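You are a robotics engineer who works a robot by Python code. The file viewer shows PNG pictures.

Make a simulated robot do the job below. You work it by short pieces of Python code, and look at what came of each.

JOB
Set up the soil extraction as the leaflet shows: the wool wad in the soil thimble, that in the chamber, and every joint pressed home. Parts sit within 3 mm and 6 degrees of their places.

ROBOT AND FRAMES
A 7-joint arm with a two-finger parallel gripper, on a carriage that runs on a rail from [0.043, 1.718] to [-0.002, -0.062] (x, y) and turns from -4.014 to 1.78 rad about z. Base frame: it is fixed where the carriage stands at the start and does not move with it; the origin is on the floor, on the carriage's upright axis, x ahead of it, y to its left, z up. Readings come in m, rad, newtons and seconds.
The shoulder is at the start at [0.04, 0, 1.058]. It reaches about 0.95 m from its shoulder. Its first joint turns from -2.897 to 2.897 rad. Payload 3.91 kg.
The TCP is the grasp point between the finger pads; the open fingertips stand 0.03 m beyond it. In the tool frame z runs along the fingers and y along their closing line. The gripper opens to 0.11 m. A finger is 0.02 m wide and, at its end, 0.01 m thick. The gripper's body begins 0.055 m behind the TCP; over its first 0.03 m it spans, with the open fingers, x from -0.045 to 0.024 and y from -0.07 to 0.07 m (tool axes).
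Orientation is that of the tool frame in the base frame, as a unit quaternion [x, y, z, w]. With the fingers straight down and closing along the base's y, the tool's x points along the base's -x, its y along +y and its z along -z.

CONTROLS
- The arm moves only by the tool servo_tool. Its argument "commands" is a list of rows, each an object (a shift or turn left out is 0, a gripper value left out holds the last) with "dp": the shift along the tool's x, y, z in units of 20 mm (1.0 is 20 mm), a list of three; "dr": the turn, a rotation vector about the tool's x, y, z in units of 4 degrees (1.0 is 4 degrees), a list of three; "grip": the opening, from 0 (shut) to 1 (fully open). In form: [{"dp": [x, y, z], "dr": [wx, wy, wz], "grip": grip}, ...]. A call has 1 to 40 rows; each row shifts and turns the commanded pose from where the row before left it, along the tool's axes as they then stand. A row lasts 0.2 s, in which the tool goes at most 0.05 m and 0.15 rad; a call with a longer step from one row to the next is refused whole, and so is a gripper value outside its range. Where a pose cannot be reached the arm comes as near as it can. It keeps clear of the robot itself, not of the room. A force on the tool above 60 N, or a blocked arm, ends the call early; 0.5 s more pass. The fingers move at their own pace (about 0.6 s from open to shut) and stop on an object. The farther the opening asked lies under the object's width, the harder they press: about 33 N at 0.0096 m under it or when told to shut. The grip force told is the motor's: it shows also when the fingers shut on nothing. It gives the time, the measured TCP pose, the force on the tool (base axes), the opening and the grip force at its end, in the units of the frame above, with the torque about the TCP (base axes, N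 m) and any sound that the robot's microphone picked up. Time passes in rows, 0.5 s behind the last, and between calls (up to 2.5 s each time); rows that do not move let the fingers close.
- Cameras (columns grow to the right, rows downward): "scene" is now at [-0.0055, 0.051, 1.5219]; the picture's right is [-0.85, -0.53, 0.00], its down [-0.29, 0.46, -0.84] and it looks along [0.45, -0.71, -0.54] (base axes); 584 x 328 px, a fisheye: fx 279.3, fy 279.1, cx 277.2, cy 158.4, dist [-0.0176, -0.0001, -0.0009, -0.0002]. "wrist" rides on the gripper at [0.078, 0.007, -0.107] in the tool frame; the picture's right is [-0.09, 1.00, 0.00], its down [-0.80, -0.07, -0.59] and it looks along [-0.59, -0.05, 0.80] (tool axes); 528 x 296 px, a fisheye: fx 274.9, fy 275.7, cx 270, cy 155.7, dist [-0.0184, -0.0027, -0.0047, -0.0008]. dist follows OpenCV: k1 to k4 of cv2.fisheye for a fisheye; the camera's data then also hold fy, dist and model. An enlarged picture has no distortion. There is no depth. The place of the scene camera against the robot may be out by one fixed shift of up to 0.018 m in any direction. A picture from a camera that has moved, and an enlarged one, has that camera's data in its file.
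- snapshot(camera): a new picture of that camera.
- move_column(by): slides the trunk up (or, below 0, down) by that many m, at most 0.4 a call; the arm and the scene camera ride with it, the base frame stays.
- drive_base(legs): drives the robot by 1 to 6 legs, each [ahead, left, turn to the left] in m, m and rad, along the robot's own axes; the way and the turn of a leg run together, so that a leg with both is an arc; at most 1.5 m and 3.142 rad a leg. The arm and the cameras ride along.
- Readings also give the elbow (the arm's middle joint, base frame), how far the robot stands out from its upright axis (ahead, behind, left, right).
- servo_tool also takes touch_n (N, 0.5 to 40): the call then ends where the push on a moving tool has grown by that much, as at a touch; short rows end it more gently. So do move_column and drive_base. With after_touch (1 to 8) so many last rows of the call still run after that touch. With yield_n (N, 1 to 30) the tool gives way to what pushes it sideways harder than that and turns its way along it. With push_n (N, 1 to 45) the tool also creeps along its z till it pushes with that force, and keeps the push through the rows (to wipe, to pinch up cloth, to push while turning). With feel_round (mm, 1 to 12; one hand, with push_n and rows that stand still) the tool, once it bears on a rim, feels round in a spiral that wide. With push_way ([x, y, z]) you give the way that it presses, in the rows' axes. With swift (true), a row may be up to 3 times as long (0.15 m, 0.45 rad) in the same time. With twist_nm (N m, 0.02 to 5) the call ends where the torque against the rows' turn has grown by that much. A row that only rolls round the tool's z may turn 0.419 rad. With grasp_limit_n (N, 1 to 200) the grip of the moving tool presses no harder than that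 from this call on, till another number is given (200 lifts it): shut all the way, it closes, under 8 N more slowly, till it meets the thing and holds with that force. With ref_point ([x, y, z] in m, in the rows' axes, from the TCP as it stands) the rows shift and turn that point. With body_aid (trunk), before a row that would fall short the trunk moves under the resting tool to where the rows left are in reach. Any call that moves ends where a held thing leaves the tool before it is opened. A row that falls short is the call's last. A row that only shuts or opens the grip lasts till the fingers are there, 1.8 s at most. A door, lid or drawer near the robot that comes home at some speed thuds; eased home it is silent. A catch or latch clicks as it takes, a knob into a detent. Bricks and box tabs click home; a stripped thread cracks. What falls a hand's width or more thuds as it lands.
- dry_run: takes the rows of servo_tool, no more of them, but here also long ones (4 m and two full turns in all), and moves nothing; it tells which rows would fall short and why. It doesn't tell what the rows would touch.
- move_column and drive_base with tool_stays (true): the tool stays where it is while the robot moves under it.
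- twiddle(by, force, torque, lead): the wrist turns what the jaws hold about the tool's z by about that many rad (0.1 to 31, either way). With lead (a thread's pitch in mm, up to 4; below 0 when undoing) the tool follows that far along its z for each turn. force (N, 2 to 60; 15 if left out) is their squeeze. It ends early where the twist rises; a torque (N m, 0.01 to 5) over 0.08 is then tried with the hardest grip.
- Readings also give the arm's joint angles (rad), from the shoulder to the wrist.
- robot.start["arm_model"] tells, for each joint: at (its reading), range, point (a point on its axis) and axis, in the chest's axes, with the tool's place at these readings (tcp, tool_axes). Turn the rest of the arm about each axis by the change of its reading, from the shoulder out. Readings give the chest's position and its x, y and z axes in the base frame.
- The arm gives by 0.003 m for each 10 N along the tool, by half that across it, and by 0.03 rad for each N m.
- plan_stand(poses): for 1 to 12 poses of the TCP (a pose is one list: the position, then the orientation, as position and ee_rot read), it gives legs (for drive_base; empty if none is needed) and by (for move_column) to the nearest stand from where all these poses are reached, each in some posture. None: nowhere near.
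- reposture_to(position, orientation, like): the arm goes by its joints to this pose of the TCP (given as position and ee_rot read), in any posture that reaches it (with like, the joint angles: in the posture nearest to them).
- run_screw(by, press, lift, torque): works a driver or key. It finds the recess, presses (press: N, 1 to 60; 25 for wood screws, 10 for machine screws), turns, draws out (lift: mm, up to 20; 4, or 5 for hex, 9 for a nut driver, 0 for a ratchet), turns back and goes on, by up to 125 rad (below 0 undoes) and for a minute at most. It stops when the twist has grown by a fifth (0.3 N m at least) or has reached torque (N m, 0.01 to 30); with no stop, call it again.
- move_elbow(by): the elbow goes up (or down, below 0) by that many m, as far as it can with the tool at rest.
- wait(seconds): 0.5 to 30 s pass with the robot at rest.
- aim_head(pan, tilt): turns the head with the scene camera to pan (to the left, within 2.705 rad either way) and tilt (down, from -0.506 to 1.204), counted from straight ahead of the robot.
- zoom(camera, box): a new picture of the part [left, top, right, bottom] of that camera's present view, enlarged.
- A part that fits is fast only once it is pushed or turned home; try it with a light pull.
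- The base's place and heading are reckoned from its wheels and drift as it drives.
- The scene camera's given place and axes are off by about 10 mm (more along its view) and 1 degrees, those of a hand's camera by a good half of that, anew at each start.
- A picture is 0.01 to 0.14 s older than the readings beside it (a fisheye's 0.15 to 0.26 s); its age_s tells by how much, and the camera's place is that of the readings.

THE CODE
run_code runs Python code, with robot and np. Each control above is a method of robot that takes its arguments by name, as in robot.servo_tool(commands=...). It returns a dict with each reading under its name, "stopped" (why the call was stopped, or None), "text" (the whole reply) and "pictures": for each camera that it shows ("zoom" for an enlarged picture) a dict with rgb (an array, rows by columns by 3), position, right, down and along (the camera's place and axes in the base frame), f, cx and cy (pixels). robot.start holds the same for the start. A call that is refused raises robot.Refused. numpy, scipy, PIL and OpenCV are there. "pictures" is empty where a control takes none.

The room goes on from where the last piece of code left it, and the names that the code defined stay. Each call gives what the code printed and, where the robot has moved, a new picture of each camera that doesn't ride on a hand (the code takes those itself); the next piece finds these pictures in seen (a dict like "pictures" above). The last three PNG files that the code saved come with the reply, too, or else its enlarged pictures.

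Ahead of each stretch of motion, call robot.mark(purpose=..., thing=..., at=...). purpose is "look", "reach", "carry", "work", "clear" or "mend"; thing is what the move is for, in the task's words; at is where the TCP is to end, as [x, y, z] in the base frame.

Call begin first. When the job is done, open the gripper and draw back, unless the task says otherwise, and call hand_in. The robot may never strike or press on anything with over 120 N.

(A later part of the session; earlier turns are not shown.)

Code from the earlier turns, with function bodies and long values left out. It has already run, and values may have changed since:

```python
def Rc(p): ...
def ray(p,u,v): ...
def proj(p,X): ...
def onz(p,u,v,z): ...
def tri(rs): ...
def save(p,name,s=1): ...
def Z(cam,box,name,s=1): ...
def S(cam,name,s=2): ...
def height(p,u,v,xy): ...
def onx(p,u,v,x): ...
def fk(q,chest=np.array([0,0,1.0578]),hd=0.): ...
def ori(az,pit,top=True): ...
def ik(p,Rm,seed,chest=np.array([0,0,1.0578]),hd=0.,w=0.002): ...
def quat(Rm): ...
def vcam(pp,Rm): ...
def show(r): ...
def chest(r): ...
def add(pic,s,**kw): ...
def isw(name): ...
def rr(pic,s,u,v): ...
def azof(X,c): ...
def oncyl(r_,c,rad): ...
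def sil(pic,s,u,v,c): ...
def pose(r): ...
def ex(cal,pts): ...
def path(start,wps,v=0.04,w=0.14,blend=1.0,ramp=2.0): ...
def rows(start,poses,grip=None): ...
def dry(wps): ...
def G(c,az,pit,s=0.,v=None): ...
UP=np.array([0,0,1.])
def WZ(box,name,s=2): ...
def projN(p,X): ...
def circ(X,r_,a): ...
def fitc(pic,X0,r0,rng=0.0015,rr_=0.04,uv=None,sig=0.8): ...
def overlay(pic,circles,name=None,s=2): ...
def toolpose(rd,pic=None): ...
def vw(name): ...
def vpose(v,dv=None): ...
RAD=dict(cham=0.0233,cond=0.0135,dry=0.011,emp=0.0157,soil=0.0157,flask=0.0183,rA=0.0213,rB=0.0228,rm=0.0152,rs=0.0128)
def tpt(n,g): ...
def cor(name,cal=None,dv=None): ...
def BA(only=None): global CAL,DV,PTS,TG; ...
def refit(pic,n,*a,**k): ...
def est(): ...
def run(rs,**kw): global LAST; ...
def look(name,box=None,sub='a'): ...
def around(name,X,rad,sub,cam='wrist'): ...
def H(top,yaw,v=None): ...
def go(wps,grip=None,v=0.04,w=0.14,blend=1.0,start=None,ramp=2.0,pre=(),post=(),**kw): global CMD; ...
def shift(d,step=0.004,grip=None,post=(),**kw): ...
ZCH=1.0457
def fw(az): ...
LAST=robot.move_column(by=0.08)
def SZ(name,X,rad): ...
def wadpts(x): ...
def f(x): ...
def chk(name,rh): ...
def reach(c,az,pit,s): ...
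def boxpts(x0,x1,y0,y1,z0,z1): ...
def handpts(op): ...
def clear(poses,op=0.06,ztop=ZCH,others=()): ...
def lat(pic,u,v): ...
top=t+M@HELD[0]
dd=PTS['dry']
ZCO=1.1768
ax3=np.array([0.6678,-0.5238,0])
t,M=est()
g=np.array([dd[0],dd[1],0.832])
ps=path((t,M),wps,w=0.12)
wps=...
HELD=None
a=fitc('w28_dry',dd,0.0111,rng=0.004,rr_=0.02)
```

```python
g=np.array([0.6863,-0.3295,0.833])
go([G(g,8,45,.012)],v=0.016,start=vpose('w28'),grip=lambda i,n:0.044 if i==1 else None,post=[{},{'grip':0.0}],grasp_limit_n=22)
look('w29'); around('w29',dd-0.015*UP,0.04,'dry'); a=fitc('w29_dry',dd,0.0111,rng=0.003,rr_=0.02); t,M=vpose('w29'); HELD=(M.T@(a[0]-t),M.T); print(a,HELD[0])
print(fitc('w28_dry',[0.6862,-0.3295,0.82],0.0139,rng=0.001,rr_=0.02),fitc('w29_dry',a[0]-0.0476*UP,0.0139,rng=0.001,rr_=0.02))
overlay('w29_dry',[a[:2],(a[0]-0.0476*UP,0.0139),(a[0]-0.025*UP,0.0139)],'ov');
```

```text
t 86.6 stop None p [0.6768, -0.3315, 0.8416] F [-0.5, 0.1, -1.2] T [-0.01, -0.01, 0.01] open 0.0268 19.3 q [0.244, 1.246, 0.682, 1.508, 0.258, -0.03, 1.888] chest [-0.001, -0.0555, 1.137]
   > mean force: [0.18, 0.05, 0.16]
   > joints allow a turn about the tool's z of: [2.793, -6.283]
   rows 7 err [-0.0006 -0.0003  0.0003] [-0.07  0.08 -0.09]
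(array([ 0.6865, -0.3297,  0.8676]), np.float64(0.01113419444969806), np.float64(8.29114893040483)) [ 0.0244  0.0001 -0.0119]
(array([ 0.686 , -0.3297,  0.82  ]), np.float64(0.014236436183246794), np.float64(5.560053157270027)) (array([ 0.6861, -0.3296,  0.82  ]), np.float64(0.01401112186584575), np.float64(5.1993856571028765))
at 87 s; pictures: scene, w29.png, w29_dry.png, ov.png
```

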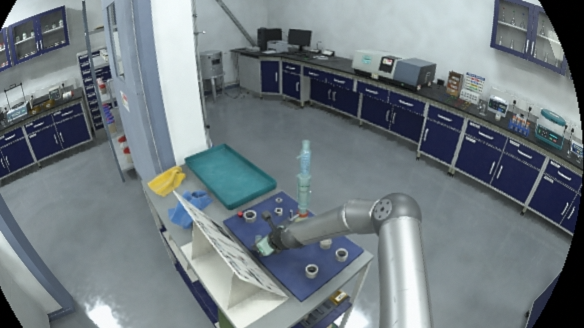

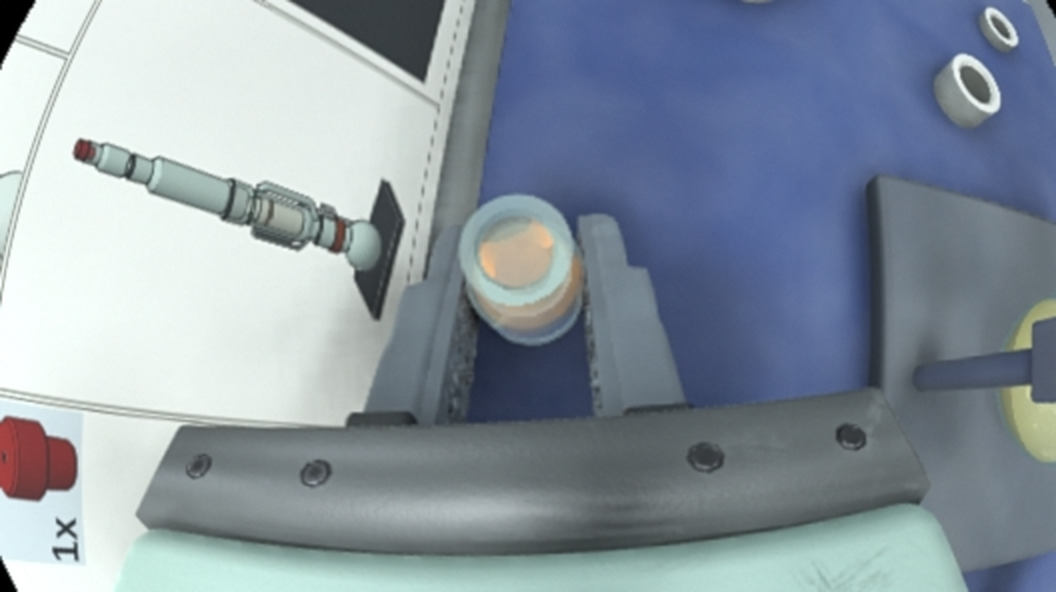

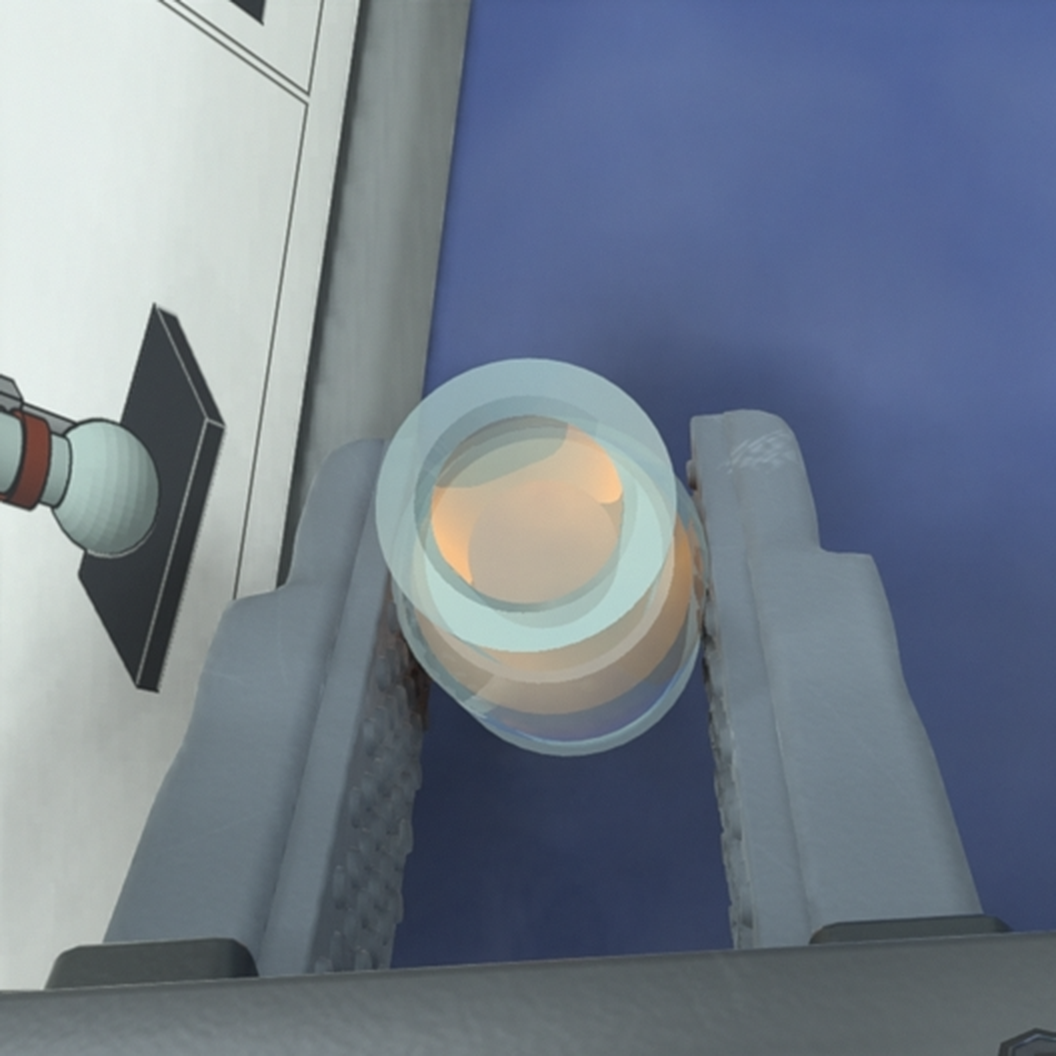

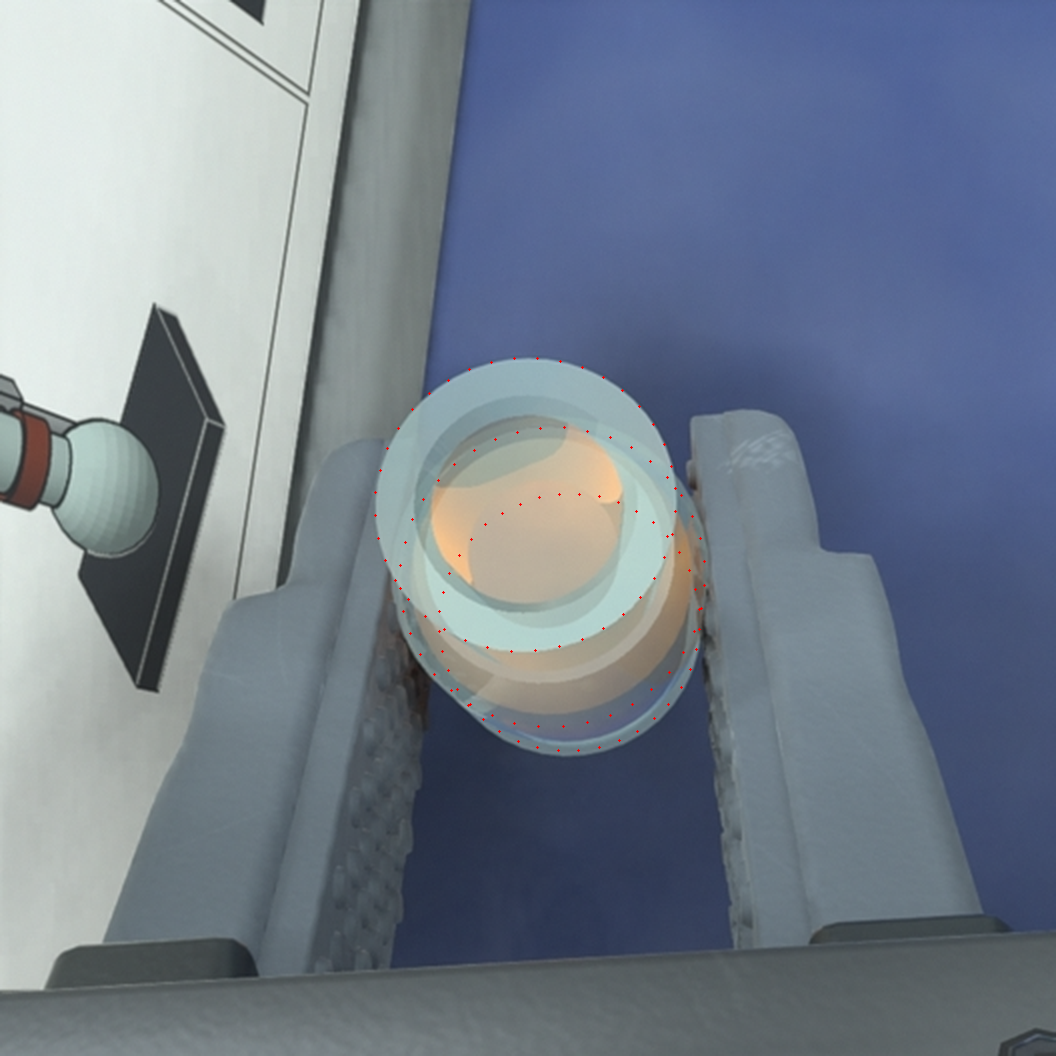

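```python
LY=0.079; d1=a[0]
wps=[H(d1+[-0.003,-0.003,0.04],0,0.025),H([0.645,-0.40,1.20],-3),H([0.63,-0.475,ZCO+LY+0.018],-6),H(ax3-0.033*fw(-10)+UP*(ZCO+LY+0.012),-8,0.025)]
ps=path(est(),wps); clear(ps,op=0.027,ztop=ZCO)
print(robot.dry_run(commands=rows(est(),ps+[H(ax3+UP*(ZCO+LY+0.008),-8),H(ax3+UP*(ZCO+LY-0.03),-8)]))['text'])
```

```text
[ 0.25  1.23  0.68  1.52  0.26 -0.02  1.89] 0.0 stack 0.106 rod 0.063 leaf 0.033
[ 0.25  1.19  0.68  1.54  0.28 -0.01  1.9 ] 0.0 stack 0.105 rod 0.061 leaf 0.044
[0.26 1.12 0.67 1.56 0.3  0.02 1.93] 0.0 stack 0.101 rod 0.060 leaf 0.063
[0.26 1.03 0.66 1.59 0.32 0.07 1.95] 0.0 stack 0.094 rod 0.069 leaf 0.087
[0.27 0.95 0.65 1.6  0.33 0.12 1.98] 0.0 stack 0.086 rod 0.075 leaf 0.114
[0.28 0.87 0.63 1.6  0.35 0.19 2.02] 0.0 stack 0.079 rod 0.084 leaf 0.140
[0.29 0.8  0.61 1.6  0.36 0.26 2.05] 0.0 stack 0.072 rod 0.107 leaf 0.166
[0.29 0.73 0.6  1.58 0.36 0.33 2.09] 0.0 stack 0.066 rod 0.137 leaf 0.192
[0.3  0.67 0.58 1.55 0.36 0.41 2.13] 0.0 stack 0.061 rod 0.170 leaf 0.218
[0.3  0.62 0.56 1.5  0.36 0.49 2.16] 0.0 stack 0.066 rod 0.205 leaf 0.246
[0.31 0.6  0.54 1.43 0.35 0.58 2.19] 0.0 stack 0.055 rod 0.235 leaf 0.277
[0.31 0.6  0.52 1.34 0.33 0.66 2.22] 0.0 stack 0.035 rod 0.263 leaf 0.314
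[0.32 0.62 0.49 1.24 0.32 0.74 2.24] 0.0 stack 0.036 rod 0.285 leaf 0.348
[0.31 0.66 0.47 1.15 0.3  0.79 2.26] 0.0 stack 0.040 rod 0.292 leaf 0.374
[0.31 0.7  0.46 1.09 0.29 0.82 2.27] 0.0 stack 0.038 rod 0.291 leaf 0.389
[0.31 0.71 0.45 1.06 0.29 0.83 2.27] 0.0 stack 0.037 rod 0.290 leaf 0.393
every row is in reach
at 87 s; pictures: scene
```

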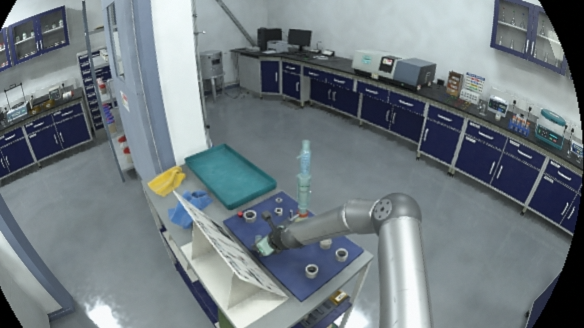

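```python
robot.mark(purpose='carry',thing='drying tube',at=H(ax3+UP*(ZCO+LY-0.02),-8)[0].tolist())
go(wps,post=[{}])
look('w30'); t,M=vpose('w30'); top=t+M@HELD[0]; ax=M@HELD[1]@UP
around('w30',top+[0.008,0,-0.01],0.042,'dry')
h=fitc('w30_dry',top,0.0111,rr_=0.01); b=fitc('w30_dry',ax3+ZCO*UP,0.0136,rng=0.004,rr_=0.015); print(top,ax,h,b,fitc('w30_dry',top-0.0476*ax,0.014,rng=0.001,rr_=0.02))
overlay('w30_dry',[h[:2],b[:2]],'ov');
```

```text
t 90.2 stop None p [0.6254, -0.5172, 1.2427] F [-0.3, -0.2, -0.2] T [0.02, 0.01, 0.0] open 0.0268 18.4 q [0.328, 0.71, 0.494, 1.075, 0.246, 0.812, 2.292] chest [-0.001, -0.0555, 1.1365]
   > joints allow a turn about the tool's z of: [0.873, -5.934]
   rows 17 err [-0.0007  0.001   0.0001] [-0.29 -0.12 -0.22]
[ 0.6345 -0.5173  1.2683] [-0.0023  0.0049  1.    ] (array([ 0.6346, -0.5173,  1.2683]), np.float64(0.011129604639814439), np.float64(6.74524371702618)) (array([ 0.6682, -0.524 ,  1.1768]), np.float64(0.013065369975232565), np.float64(4.283748896954499)) (array([ 0.6344, -0.5174,  1.2207]), np.float64(0.01397992854998185), np.float64(4.2962386230344904))
at 90 s; pictures: scene, w30.png, w30_dry.png, ov.png
```

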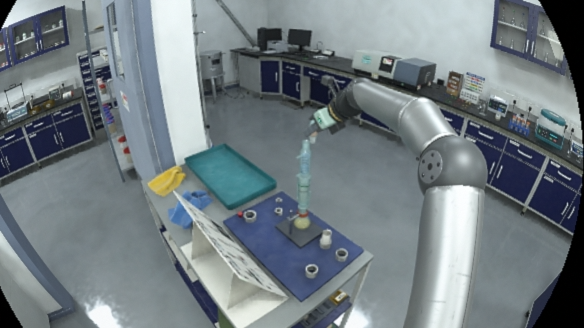

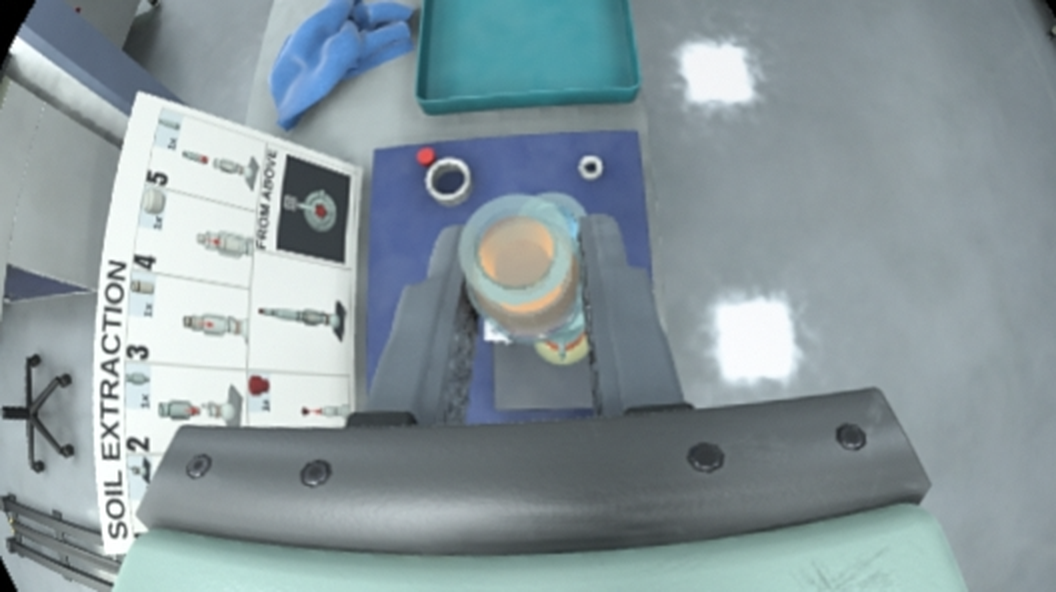

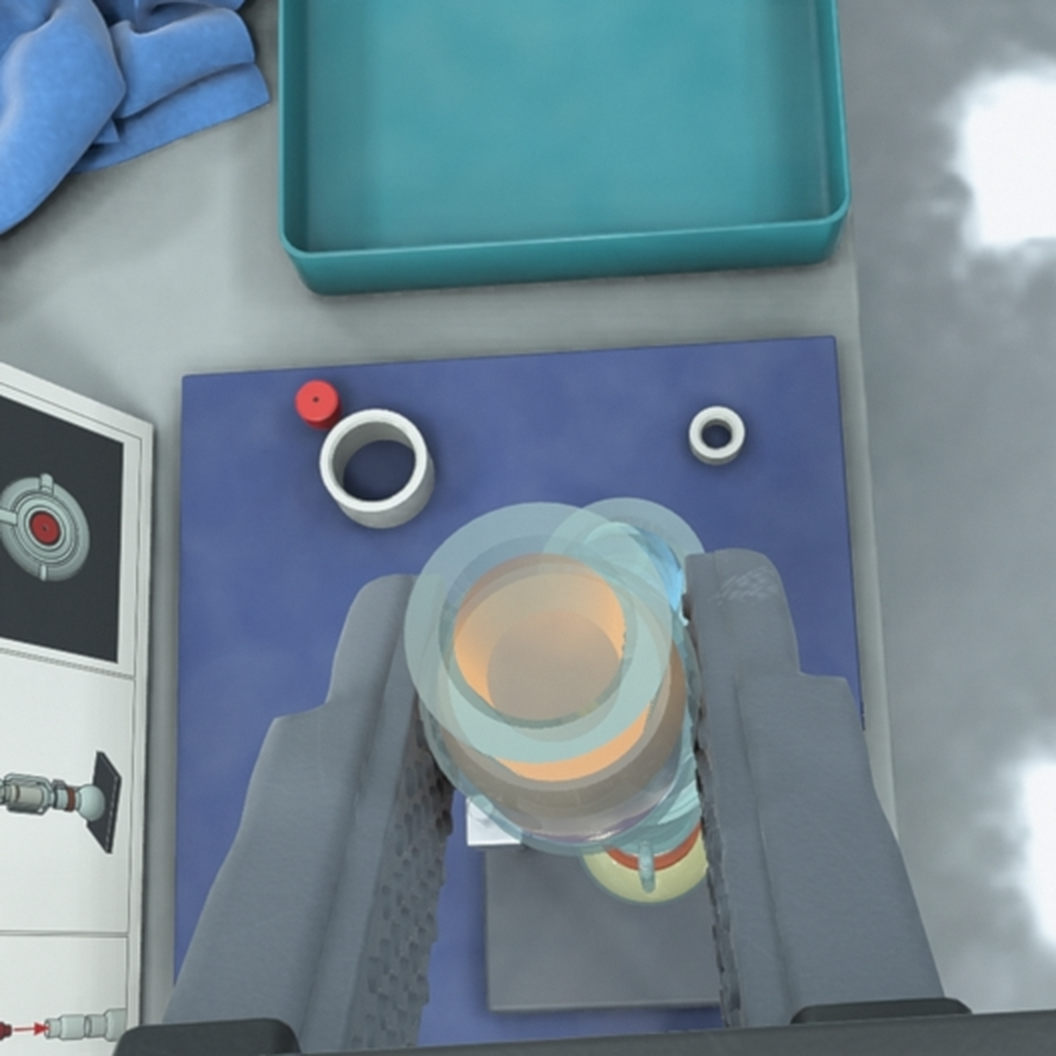

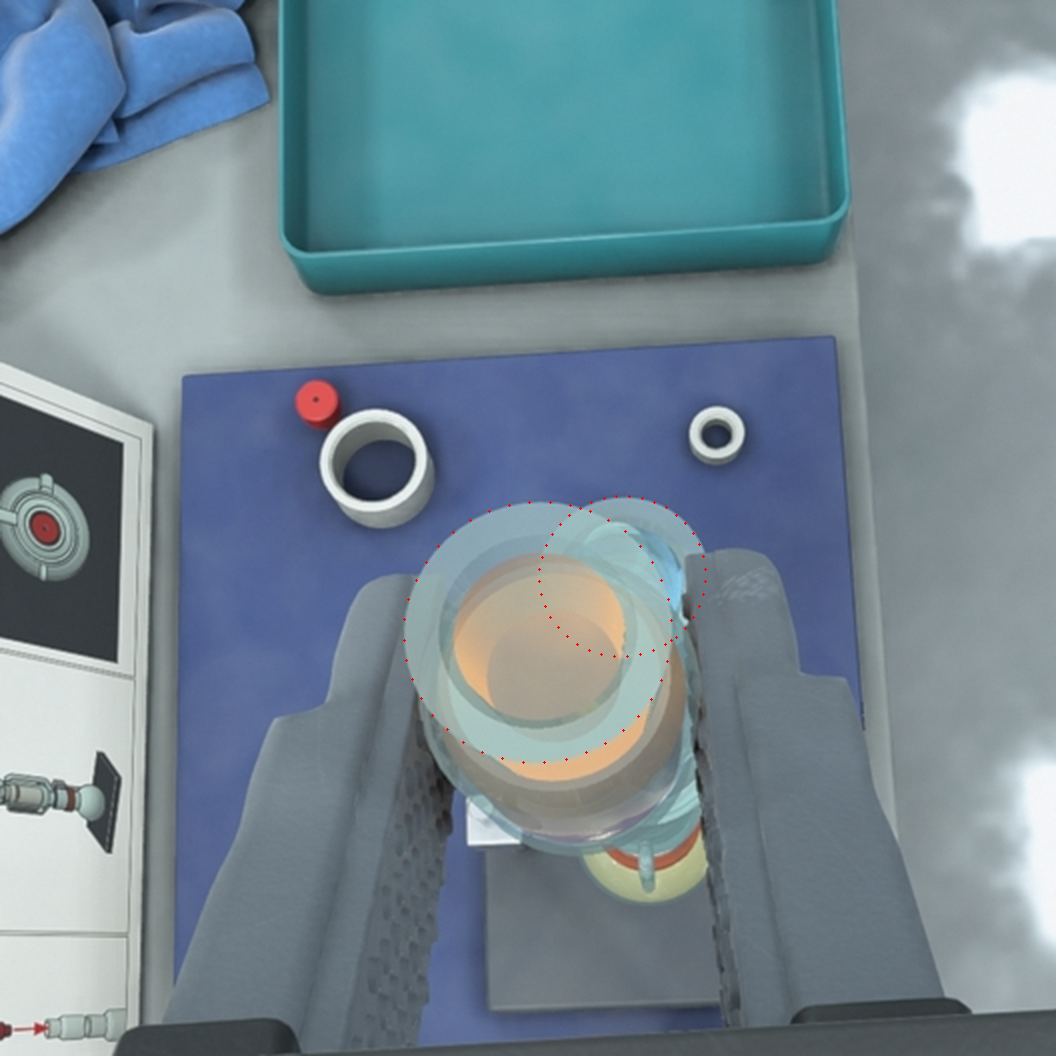

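```python
ax3=np.array([0.6677,-0.5239,0])
go([H(ax3+UP*(ZCO+LY+0.004),-8)],v=0.014,start=vpose('w30'),post=[{}])
look('w31'); t,M=vpose('w31'); top=t+M@HELD[0]; ax=M@HELD[1]@UP; print(top,ax,'bottom',top-LY*ax)
around('w31',ax3+1.17*UP,0.045,'c'); overlay('w31_c',[(ax3+ZCO*UP,0.0136),(ax3+(ZCO-0.033)*UP,0.0189),(ax3+ZCH*UP,0.0236)],'ov')
SZ('s31',ax3+1.19*UP,0.06)
```

```text
t 91.5 stop None p [0.6605, -0.5237, 1.2356] F [0.1, -0.7, -0.4] T [0.01, 0.03, 0.0] open 0.0268 19.2 q [0.236, 0.817, 0.449, 0.885, 0.208, 0.881, 2.346] chest [-0.001, -0.0556, 1.1365]
   > joints allow a turn about the tool's z of: [0.698, -5.76]
   rows 6 err [0.0016 0.0004 0.001 ] [ 0.13  0.26 -0.16]
[ 0.6696 -0.5239  1.2611] [ 0.0054 -0.0028  1.    ] bottom [ 0.6692 -0.5237  1.1821]
at 92 s; pictures: scene, w31_c.png, ov.png, s31_a.png
```

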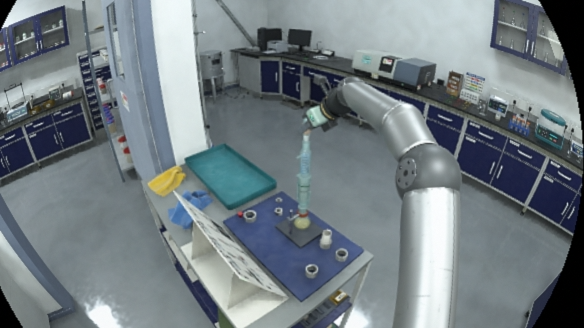

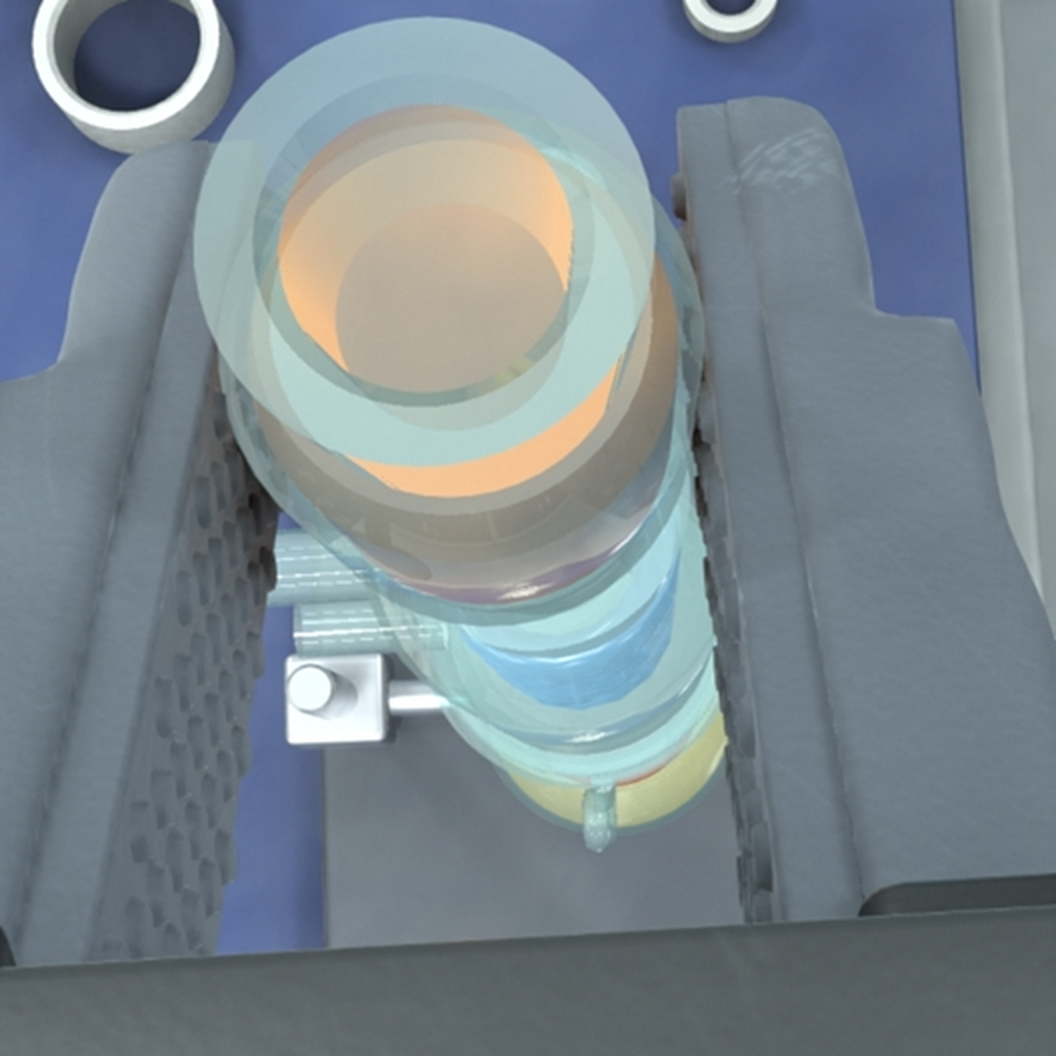

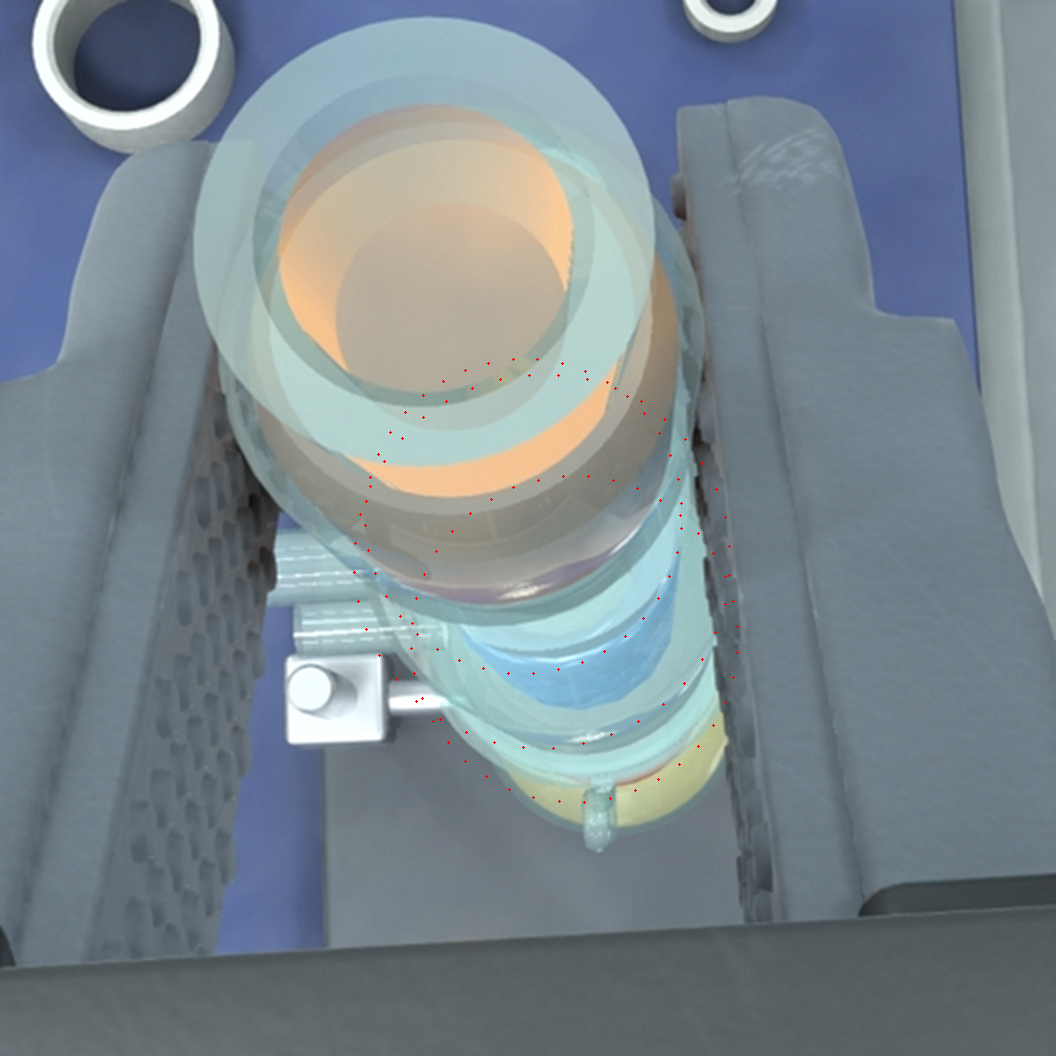

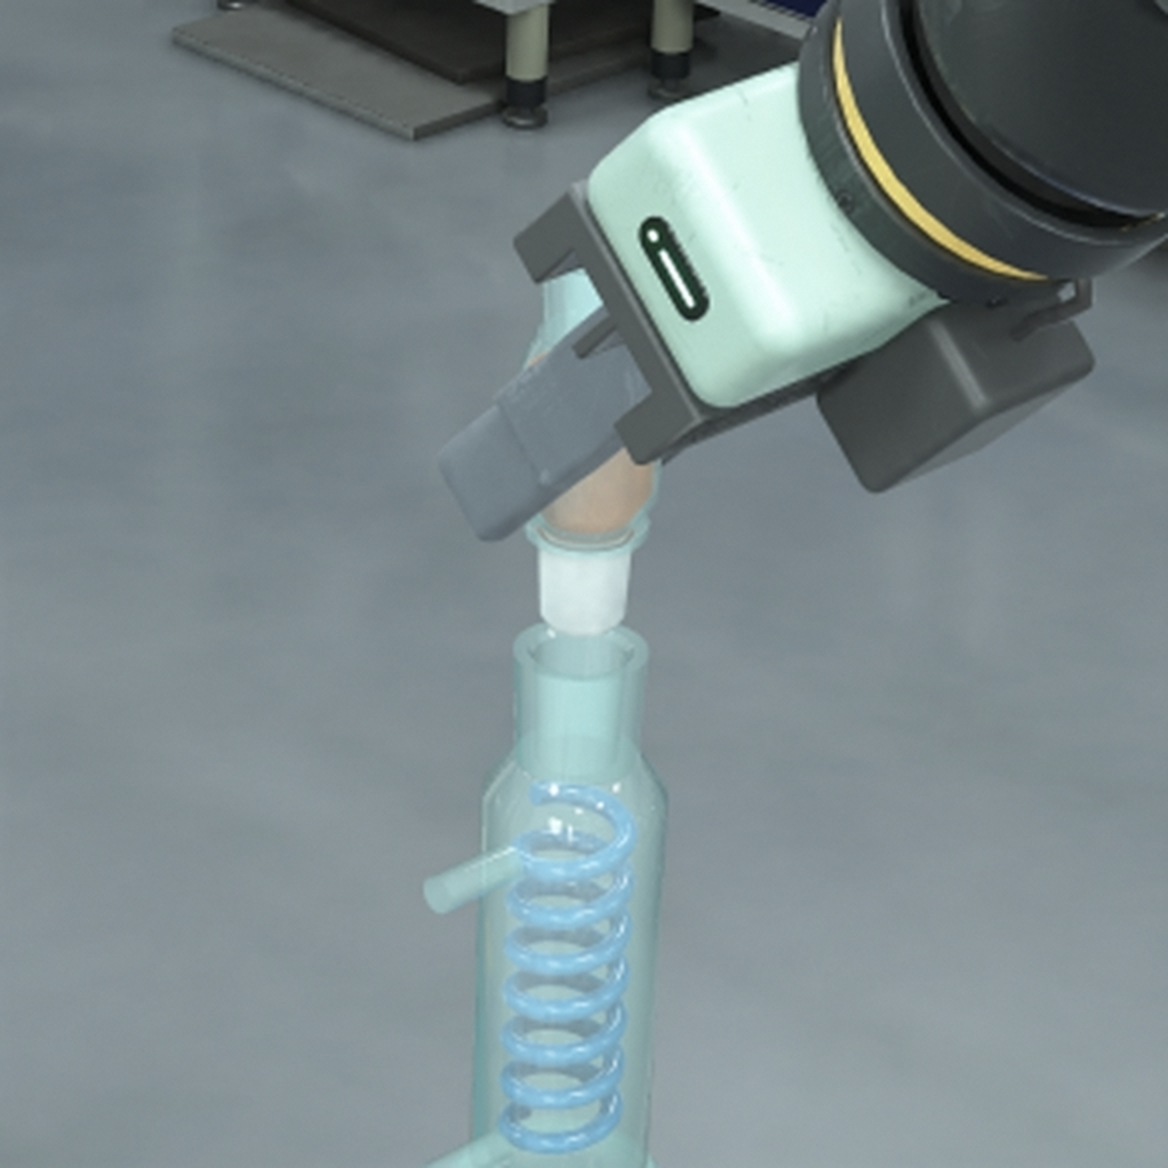

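```python
shift([-0.0002,-0.0003,-0.032],step=0.004,touch_n=5)
SZ('s32',ax3+1.19*UP,0.06)
```

```text
t 93.9 stop stopped in row 9: the force on the tool changed by as much as was asked; the commanded pose now lies on the row's line, as far along as the tool got p [0.6596, -0.5243, 1.209] F [-2.0, -1.3, 0.3] T [-0.17, -0.11, -0.05] open 0.0268 18.8 q [0.251, 0.819, 0.454, 0.962, 0.223, 0.808, 2.309] chest [-0.0011, -0.0557, 1.1364]
   > joints allow a turn about the tool's z of: [0.873, -5.76]
   > heard: snap
   > stopped in row 9: the force on the tool changed by as much as was asked; the commanded pose now lies on the row's line, as far along as the tool got
   moved [-0.0008 -0.0003 -0.0269] [-0.21 -0.09 -0.02]
   top [ 0.6685 -0.5238  1.2338] ax [0.003  0.0013 1.    ]
at 94 s; pictures: scene, s32_a.png
```

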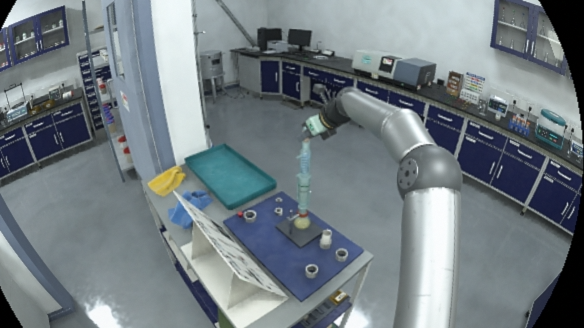

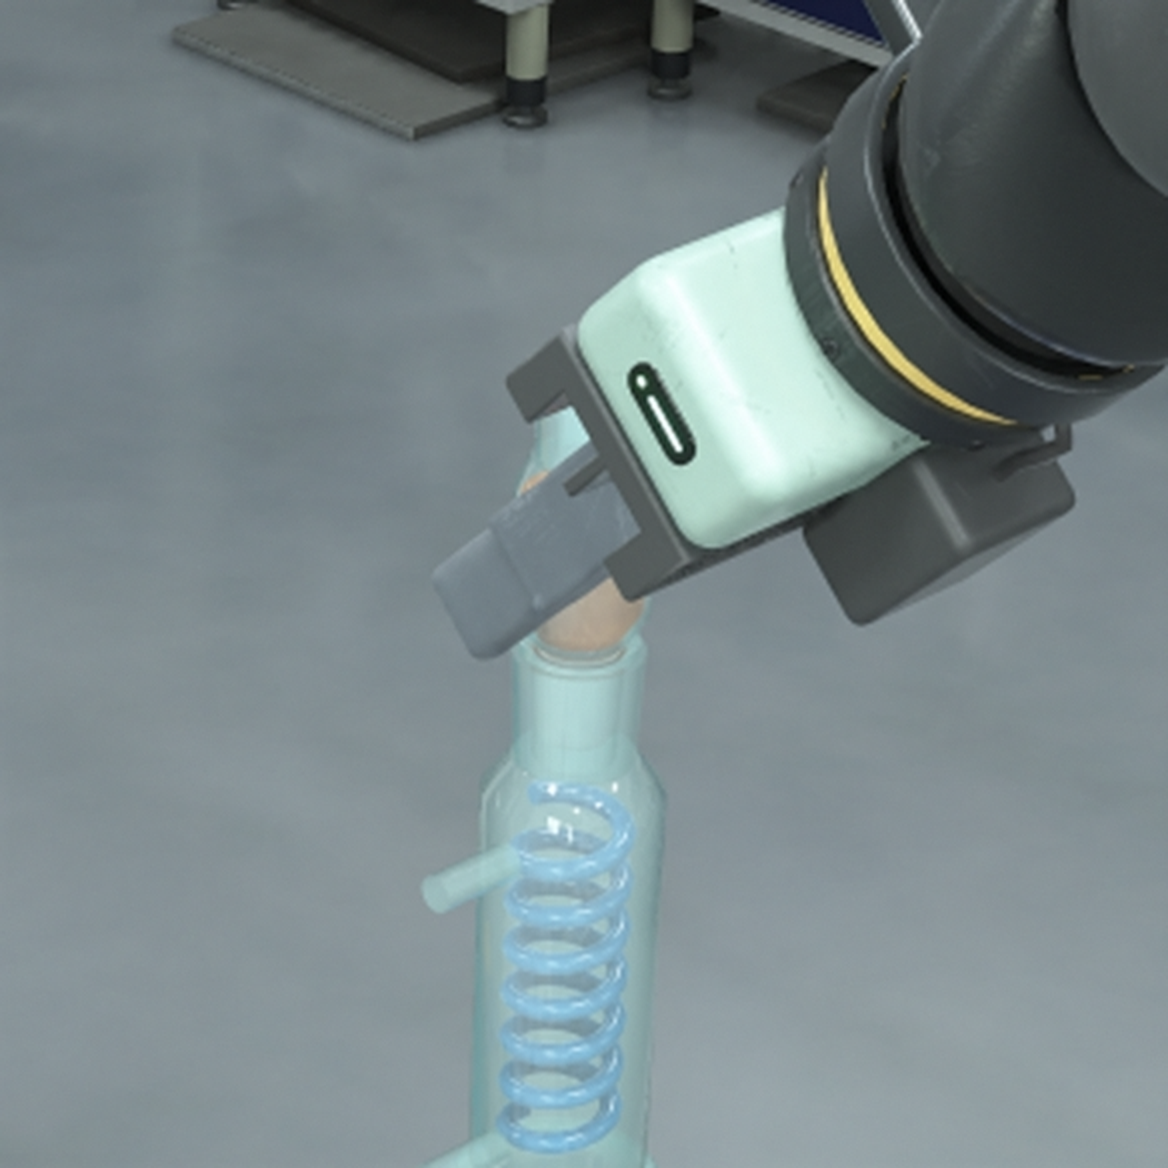

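```python
robot.mark(purpose='work',thing='drying tube joint',at=LAST['position'])
shift([0,0,0.005],step=0.001,touch_n=4)
look('w32'); t,M=vpose('w32'); top=t+M@HELD[0]; around('w32',top,0.04,'dry'); print(top,fitc('w32_dry',top,0.0111,rr_=0.01))
RAD['rC']=0.0248
for pic in ('w4_cond','w20_cond','w23_cond','w30_dry'): refit(pic,'rC',rng=0.003,rr_=0.03)
for pic in ('w20_cond','w23_cond','w24_cond','w25_cond','w30_dry'): 
    if pic!='w20_cond': refit(pic,'rs',rng=0.004,rr_=0.02)
refit('w24_cond','rm',rng=0.004,rr_=0.02); refit('w20_cond','cond',rng=0.002,rr_=0.02)
add('w30_dry',2,stop=(315.5,400)); add('w22_cond',2,stop=(612,335)); add('w24_cond',2,stop=(205,501)); add('w25_cond',2,stop=(487,278))
BA(['stop','rC','rs','rod','mfr'])
SZ('s33',PTS['stop']+[-0.015,-0.012,-0.01],0.03)
```

```text
t 95.1 stop stopped in row 3: the force on the tool changed by as much as was asked; the commanded pose now lies on the row's line, as far along as the tool got p [0.6594, -0.5243, 1.209] F [-1.1, -0.6, -1.1] T [0.02, 0.04, -0.02] open 0.0267 19.3 q [0.251, 0.817, 0.452, 0.963, 0.225, 0.806, 2.309] chest [-0.0011, -0.0556, 1.1365]
   > joints allow a turn about the tool's z of: [0.873, -5.76]
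   > stopped in row 3: the force on the tool changed by as much as was asked; the commanded pose now lies on the row's line, as far along as the tool got
   moved [-0.0002 -0.0002  0.0005] [-0.04 -0.05 -0.06]
   top [ 0.6683 -0.524   1.2344] ax [0.0022 0.002  1.    ]
[ 0.6687 -0.5239  1.2346] (array([ 0.6687, -0.5237,  1.2346]), np.float64(0.011129249345223177), np.float64(7.410706769007798))
w4_cond rC [ 0.8524 -0.4093  0.8098] 0.02498 11.75 
w20_cond rC [ 0.8518 -0.4095  0.8098] 0.02511 9.23 
w23_cond rC [ 0.8508 -0.4115  0.8098] 0.02509 9.42 
w30_dry rC [ 0.8519 -0.4093  0.8098] 0.02512 12.68 
w23_cond rs [ 0.8534 -0.5718  0.7987] 0.01275 12.09 
w24_cond rs [ 0.8574 -0.5689  0.7987] 0.01272 12.23 
w25_cond rs [ 0.8584 -0.5694  0.7987] 0.01273 12.57 
w30_dry rs [ 0.8567 -0.5702  0.7987] 0.01284 12.41 
w24_cond rm [ 0.7988 -0.5177  0.8082] 0.01515 12.24 
w20_cond cond [ 0.7854 -0.3973  0.9428] 0.01363 7.36 
cal [ 0.002  -0.0006  0.0015  0.0051  0.0044 -0.005 ] sd [0.0001 0.0003 0.0007 0.0011 0.0009 0.0014] fs [-0.0013  0.0021]
mfr [ 0.9066 -0.6318  0.7882] [0.0018 0.0016 0.0013] 0
rC [ 0.8515 -0.4089  0.8118] [0.0006 0.0004 0.001 ] 0.0249
rod [ 0.6693 -0.466   0.9254] [0.0005 0.0003 0.0007] 0
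rs [ 0.8563 -0.5691  0.7995] [0.0006 0.0006 0.0009] 0.0127
stop [ 0.8836 -0.3827  0.8117] [0.0008 0.0004 0.0011] 0
rms 0.5573606491385446 [(('s4_a', 'wad'), array([-2.5, -0.9])), (('w23_cond', 'rs'), array([-2.7, -1.3])), (('s2_cham', 'w2'), array([-2.2,  0.3])), (('s2_cham', 'w2'), array([-2.2,  0.2]))]
at 95 s; pictures: scene, w32.png, w32_dry.png, s33_a.png
```

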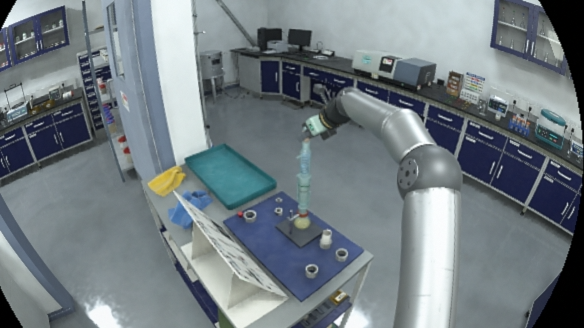

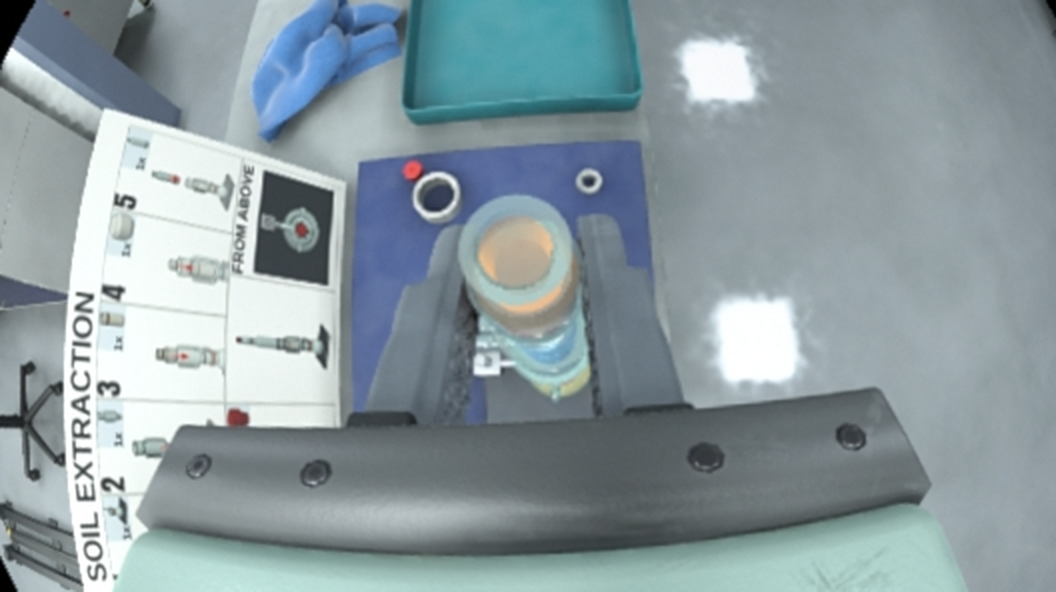

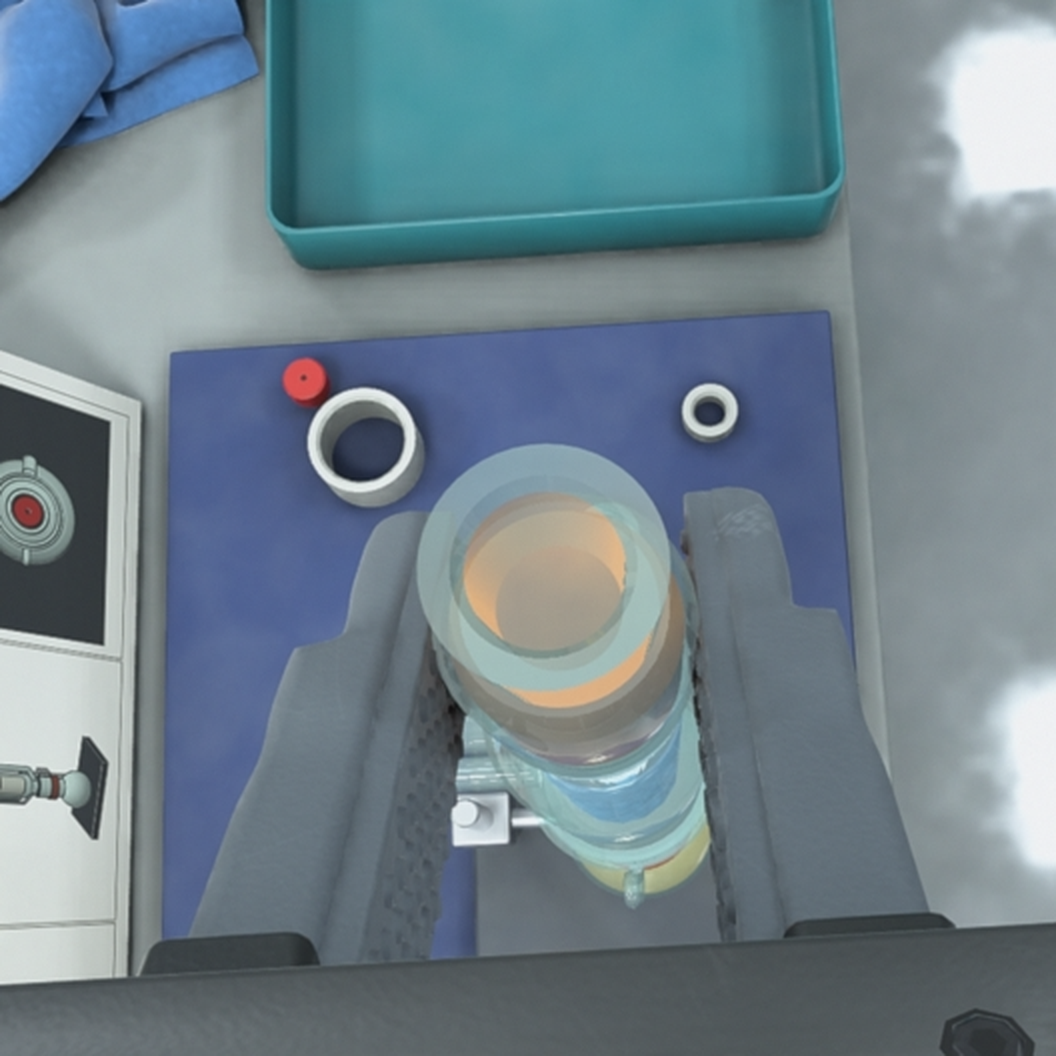

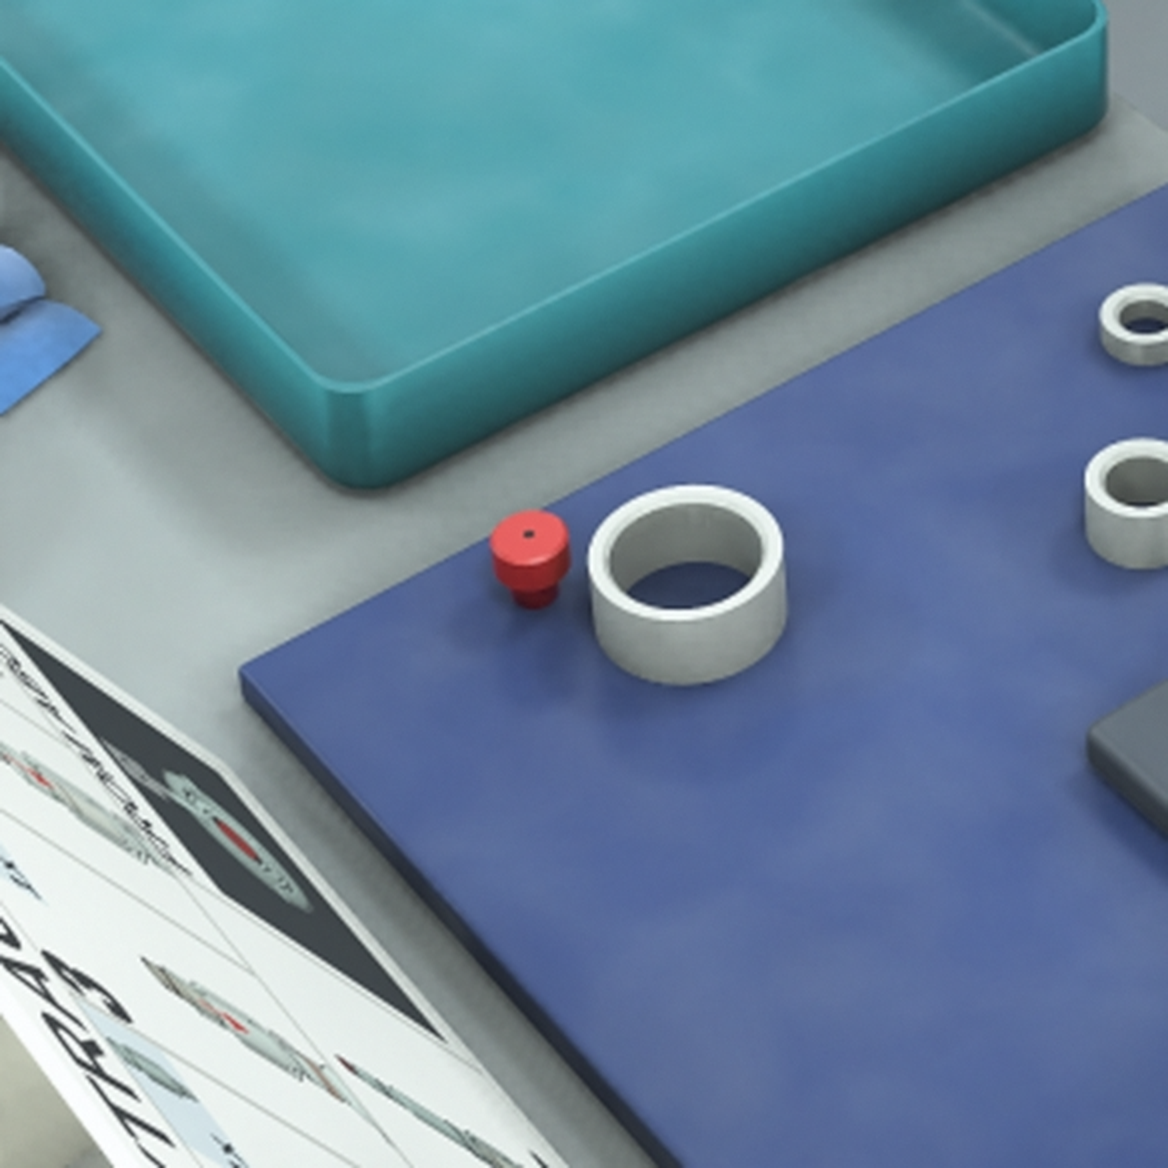

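```python
ZDR=1.2344; ax3=np.array([0.6684,-0.5239,0])
sp=PTS['stop'].copy(); rc=PTS['rC'].copy()
sh=fk(np.array(LAST['joint angles']),*chest(LAST))[2][1]-0.16*UP
def depth(az,pit,op=0.026):
    f=fw(az)[:2]; rt=np.array([f[1],-f[0]]); d=(rc-sp)[:2]; al,la=d@f,d@rt
    l=np.clip(la,0.0095,op/2+0.01); return -(al+np.sqrt(0.025**2-(l-la)**2))*np.tan(np.radians(pit))
def SG(az,pit,dep,a0=0.002):
    M=ori(az,pit); c=sp+a0*fw(az)-(dep+a0*np.tan(np.radians(pit)))*UP
    return c-M@[-0.01,0,0.03],M
for pit in (28,30,32,34,36,38):
    out=[]
    for az in (0,2,4,6,8,10):
        p_,M_=SG(az,pit,depth(az,pit)); wr=p_-0.205*M_[:,2]; seg=np.r_[np.linspace(wr,sh,200),np.linspace(wr,p_-0.1*M_[:,2],30)]
        out.append('%d: d%.1f R%.3f rod%.3f'%(az,1000*depth(az,pit),np.linalg.norm(wr-sh),np.linalg.norm(seg-PTS['rod'],axis=1).min()))
    print(pit,' | '.join(out))
t,M=est()
for az,pit in ((4,34),(6,34),(4,36),(8,32)):
    p_,M_=SG(az,pit,0.006); dry([(t+[-0.05,0.05,0.04],M),(p_+0.16*UP,M_)])
```

```text
28 0: d3.9 R0.721 rod0.084 | 2: d4.3 R0.724 rod0.077 | 4: d4.7 R0.728 rod0.071 | 6: d5.1 R0.731 rod0.064 | 8: d5.5 R0.735 rod0.057 | 10: d5.9 R0.739 rod0.051
30 0: d4.2 R0.725 rod0.085 | 2: d4.6 R0.728 rod0.079 | 4: d5.1 R0.731 rod0.072 | 6: d5.6 R0.734 rod0.066 | 8: d6.0 R0.738 rod0.059 | 10: d6.4 R0.742 rod0.054
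32 0: d4.5 R0.728 rod0.087 | 2: d5.0 R0.731 rod0.081 | 4: d5.5 R0.734 rod0.075 | 6: d6.0 R0.738 rod0.068 | 8: d6.5 R0.742 rod0.063 | 10: d7.0 R0.746 rod0.057
34 0: d4.9 R0.732 rod0.090 | 2: d5.4 R0.735 rod0.084 | 4: d6.0 R0.738 rod0.078 | 6: d6.5 R0.742 rod0.072 | 8: d7.0 R0.745 rod0.066 | 10: d7.5 R0.749 rod0.061
36 0: d5.3 R0.737 rod0.093 | 2: d5.8 R0.739 rod0.087 | 4: d6.4 R0.742 rod0.081 | 6: d7.0 R0.746 rod0.076 | 8: d7.6 R0.749 rod0.071 | 10: d8.1 R0.753 rod0.066
38 0: d5.7 R0.741 rod0.097 | 2: d6.3 R0.744 rod0.091 | 4: d6.9 R0.747 rod0.086 | 6: d7.5 R0.750 rod0.081 | 8: d8.1 R0.753 rod0.076 | 10: d8.7 R0.757 rod0.071
every row is in reach
every row is in reach
every row is in reach
every row is in reach
at 95 s; pictures: scene
```

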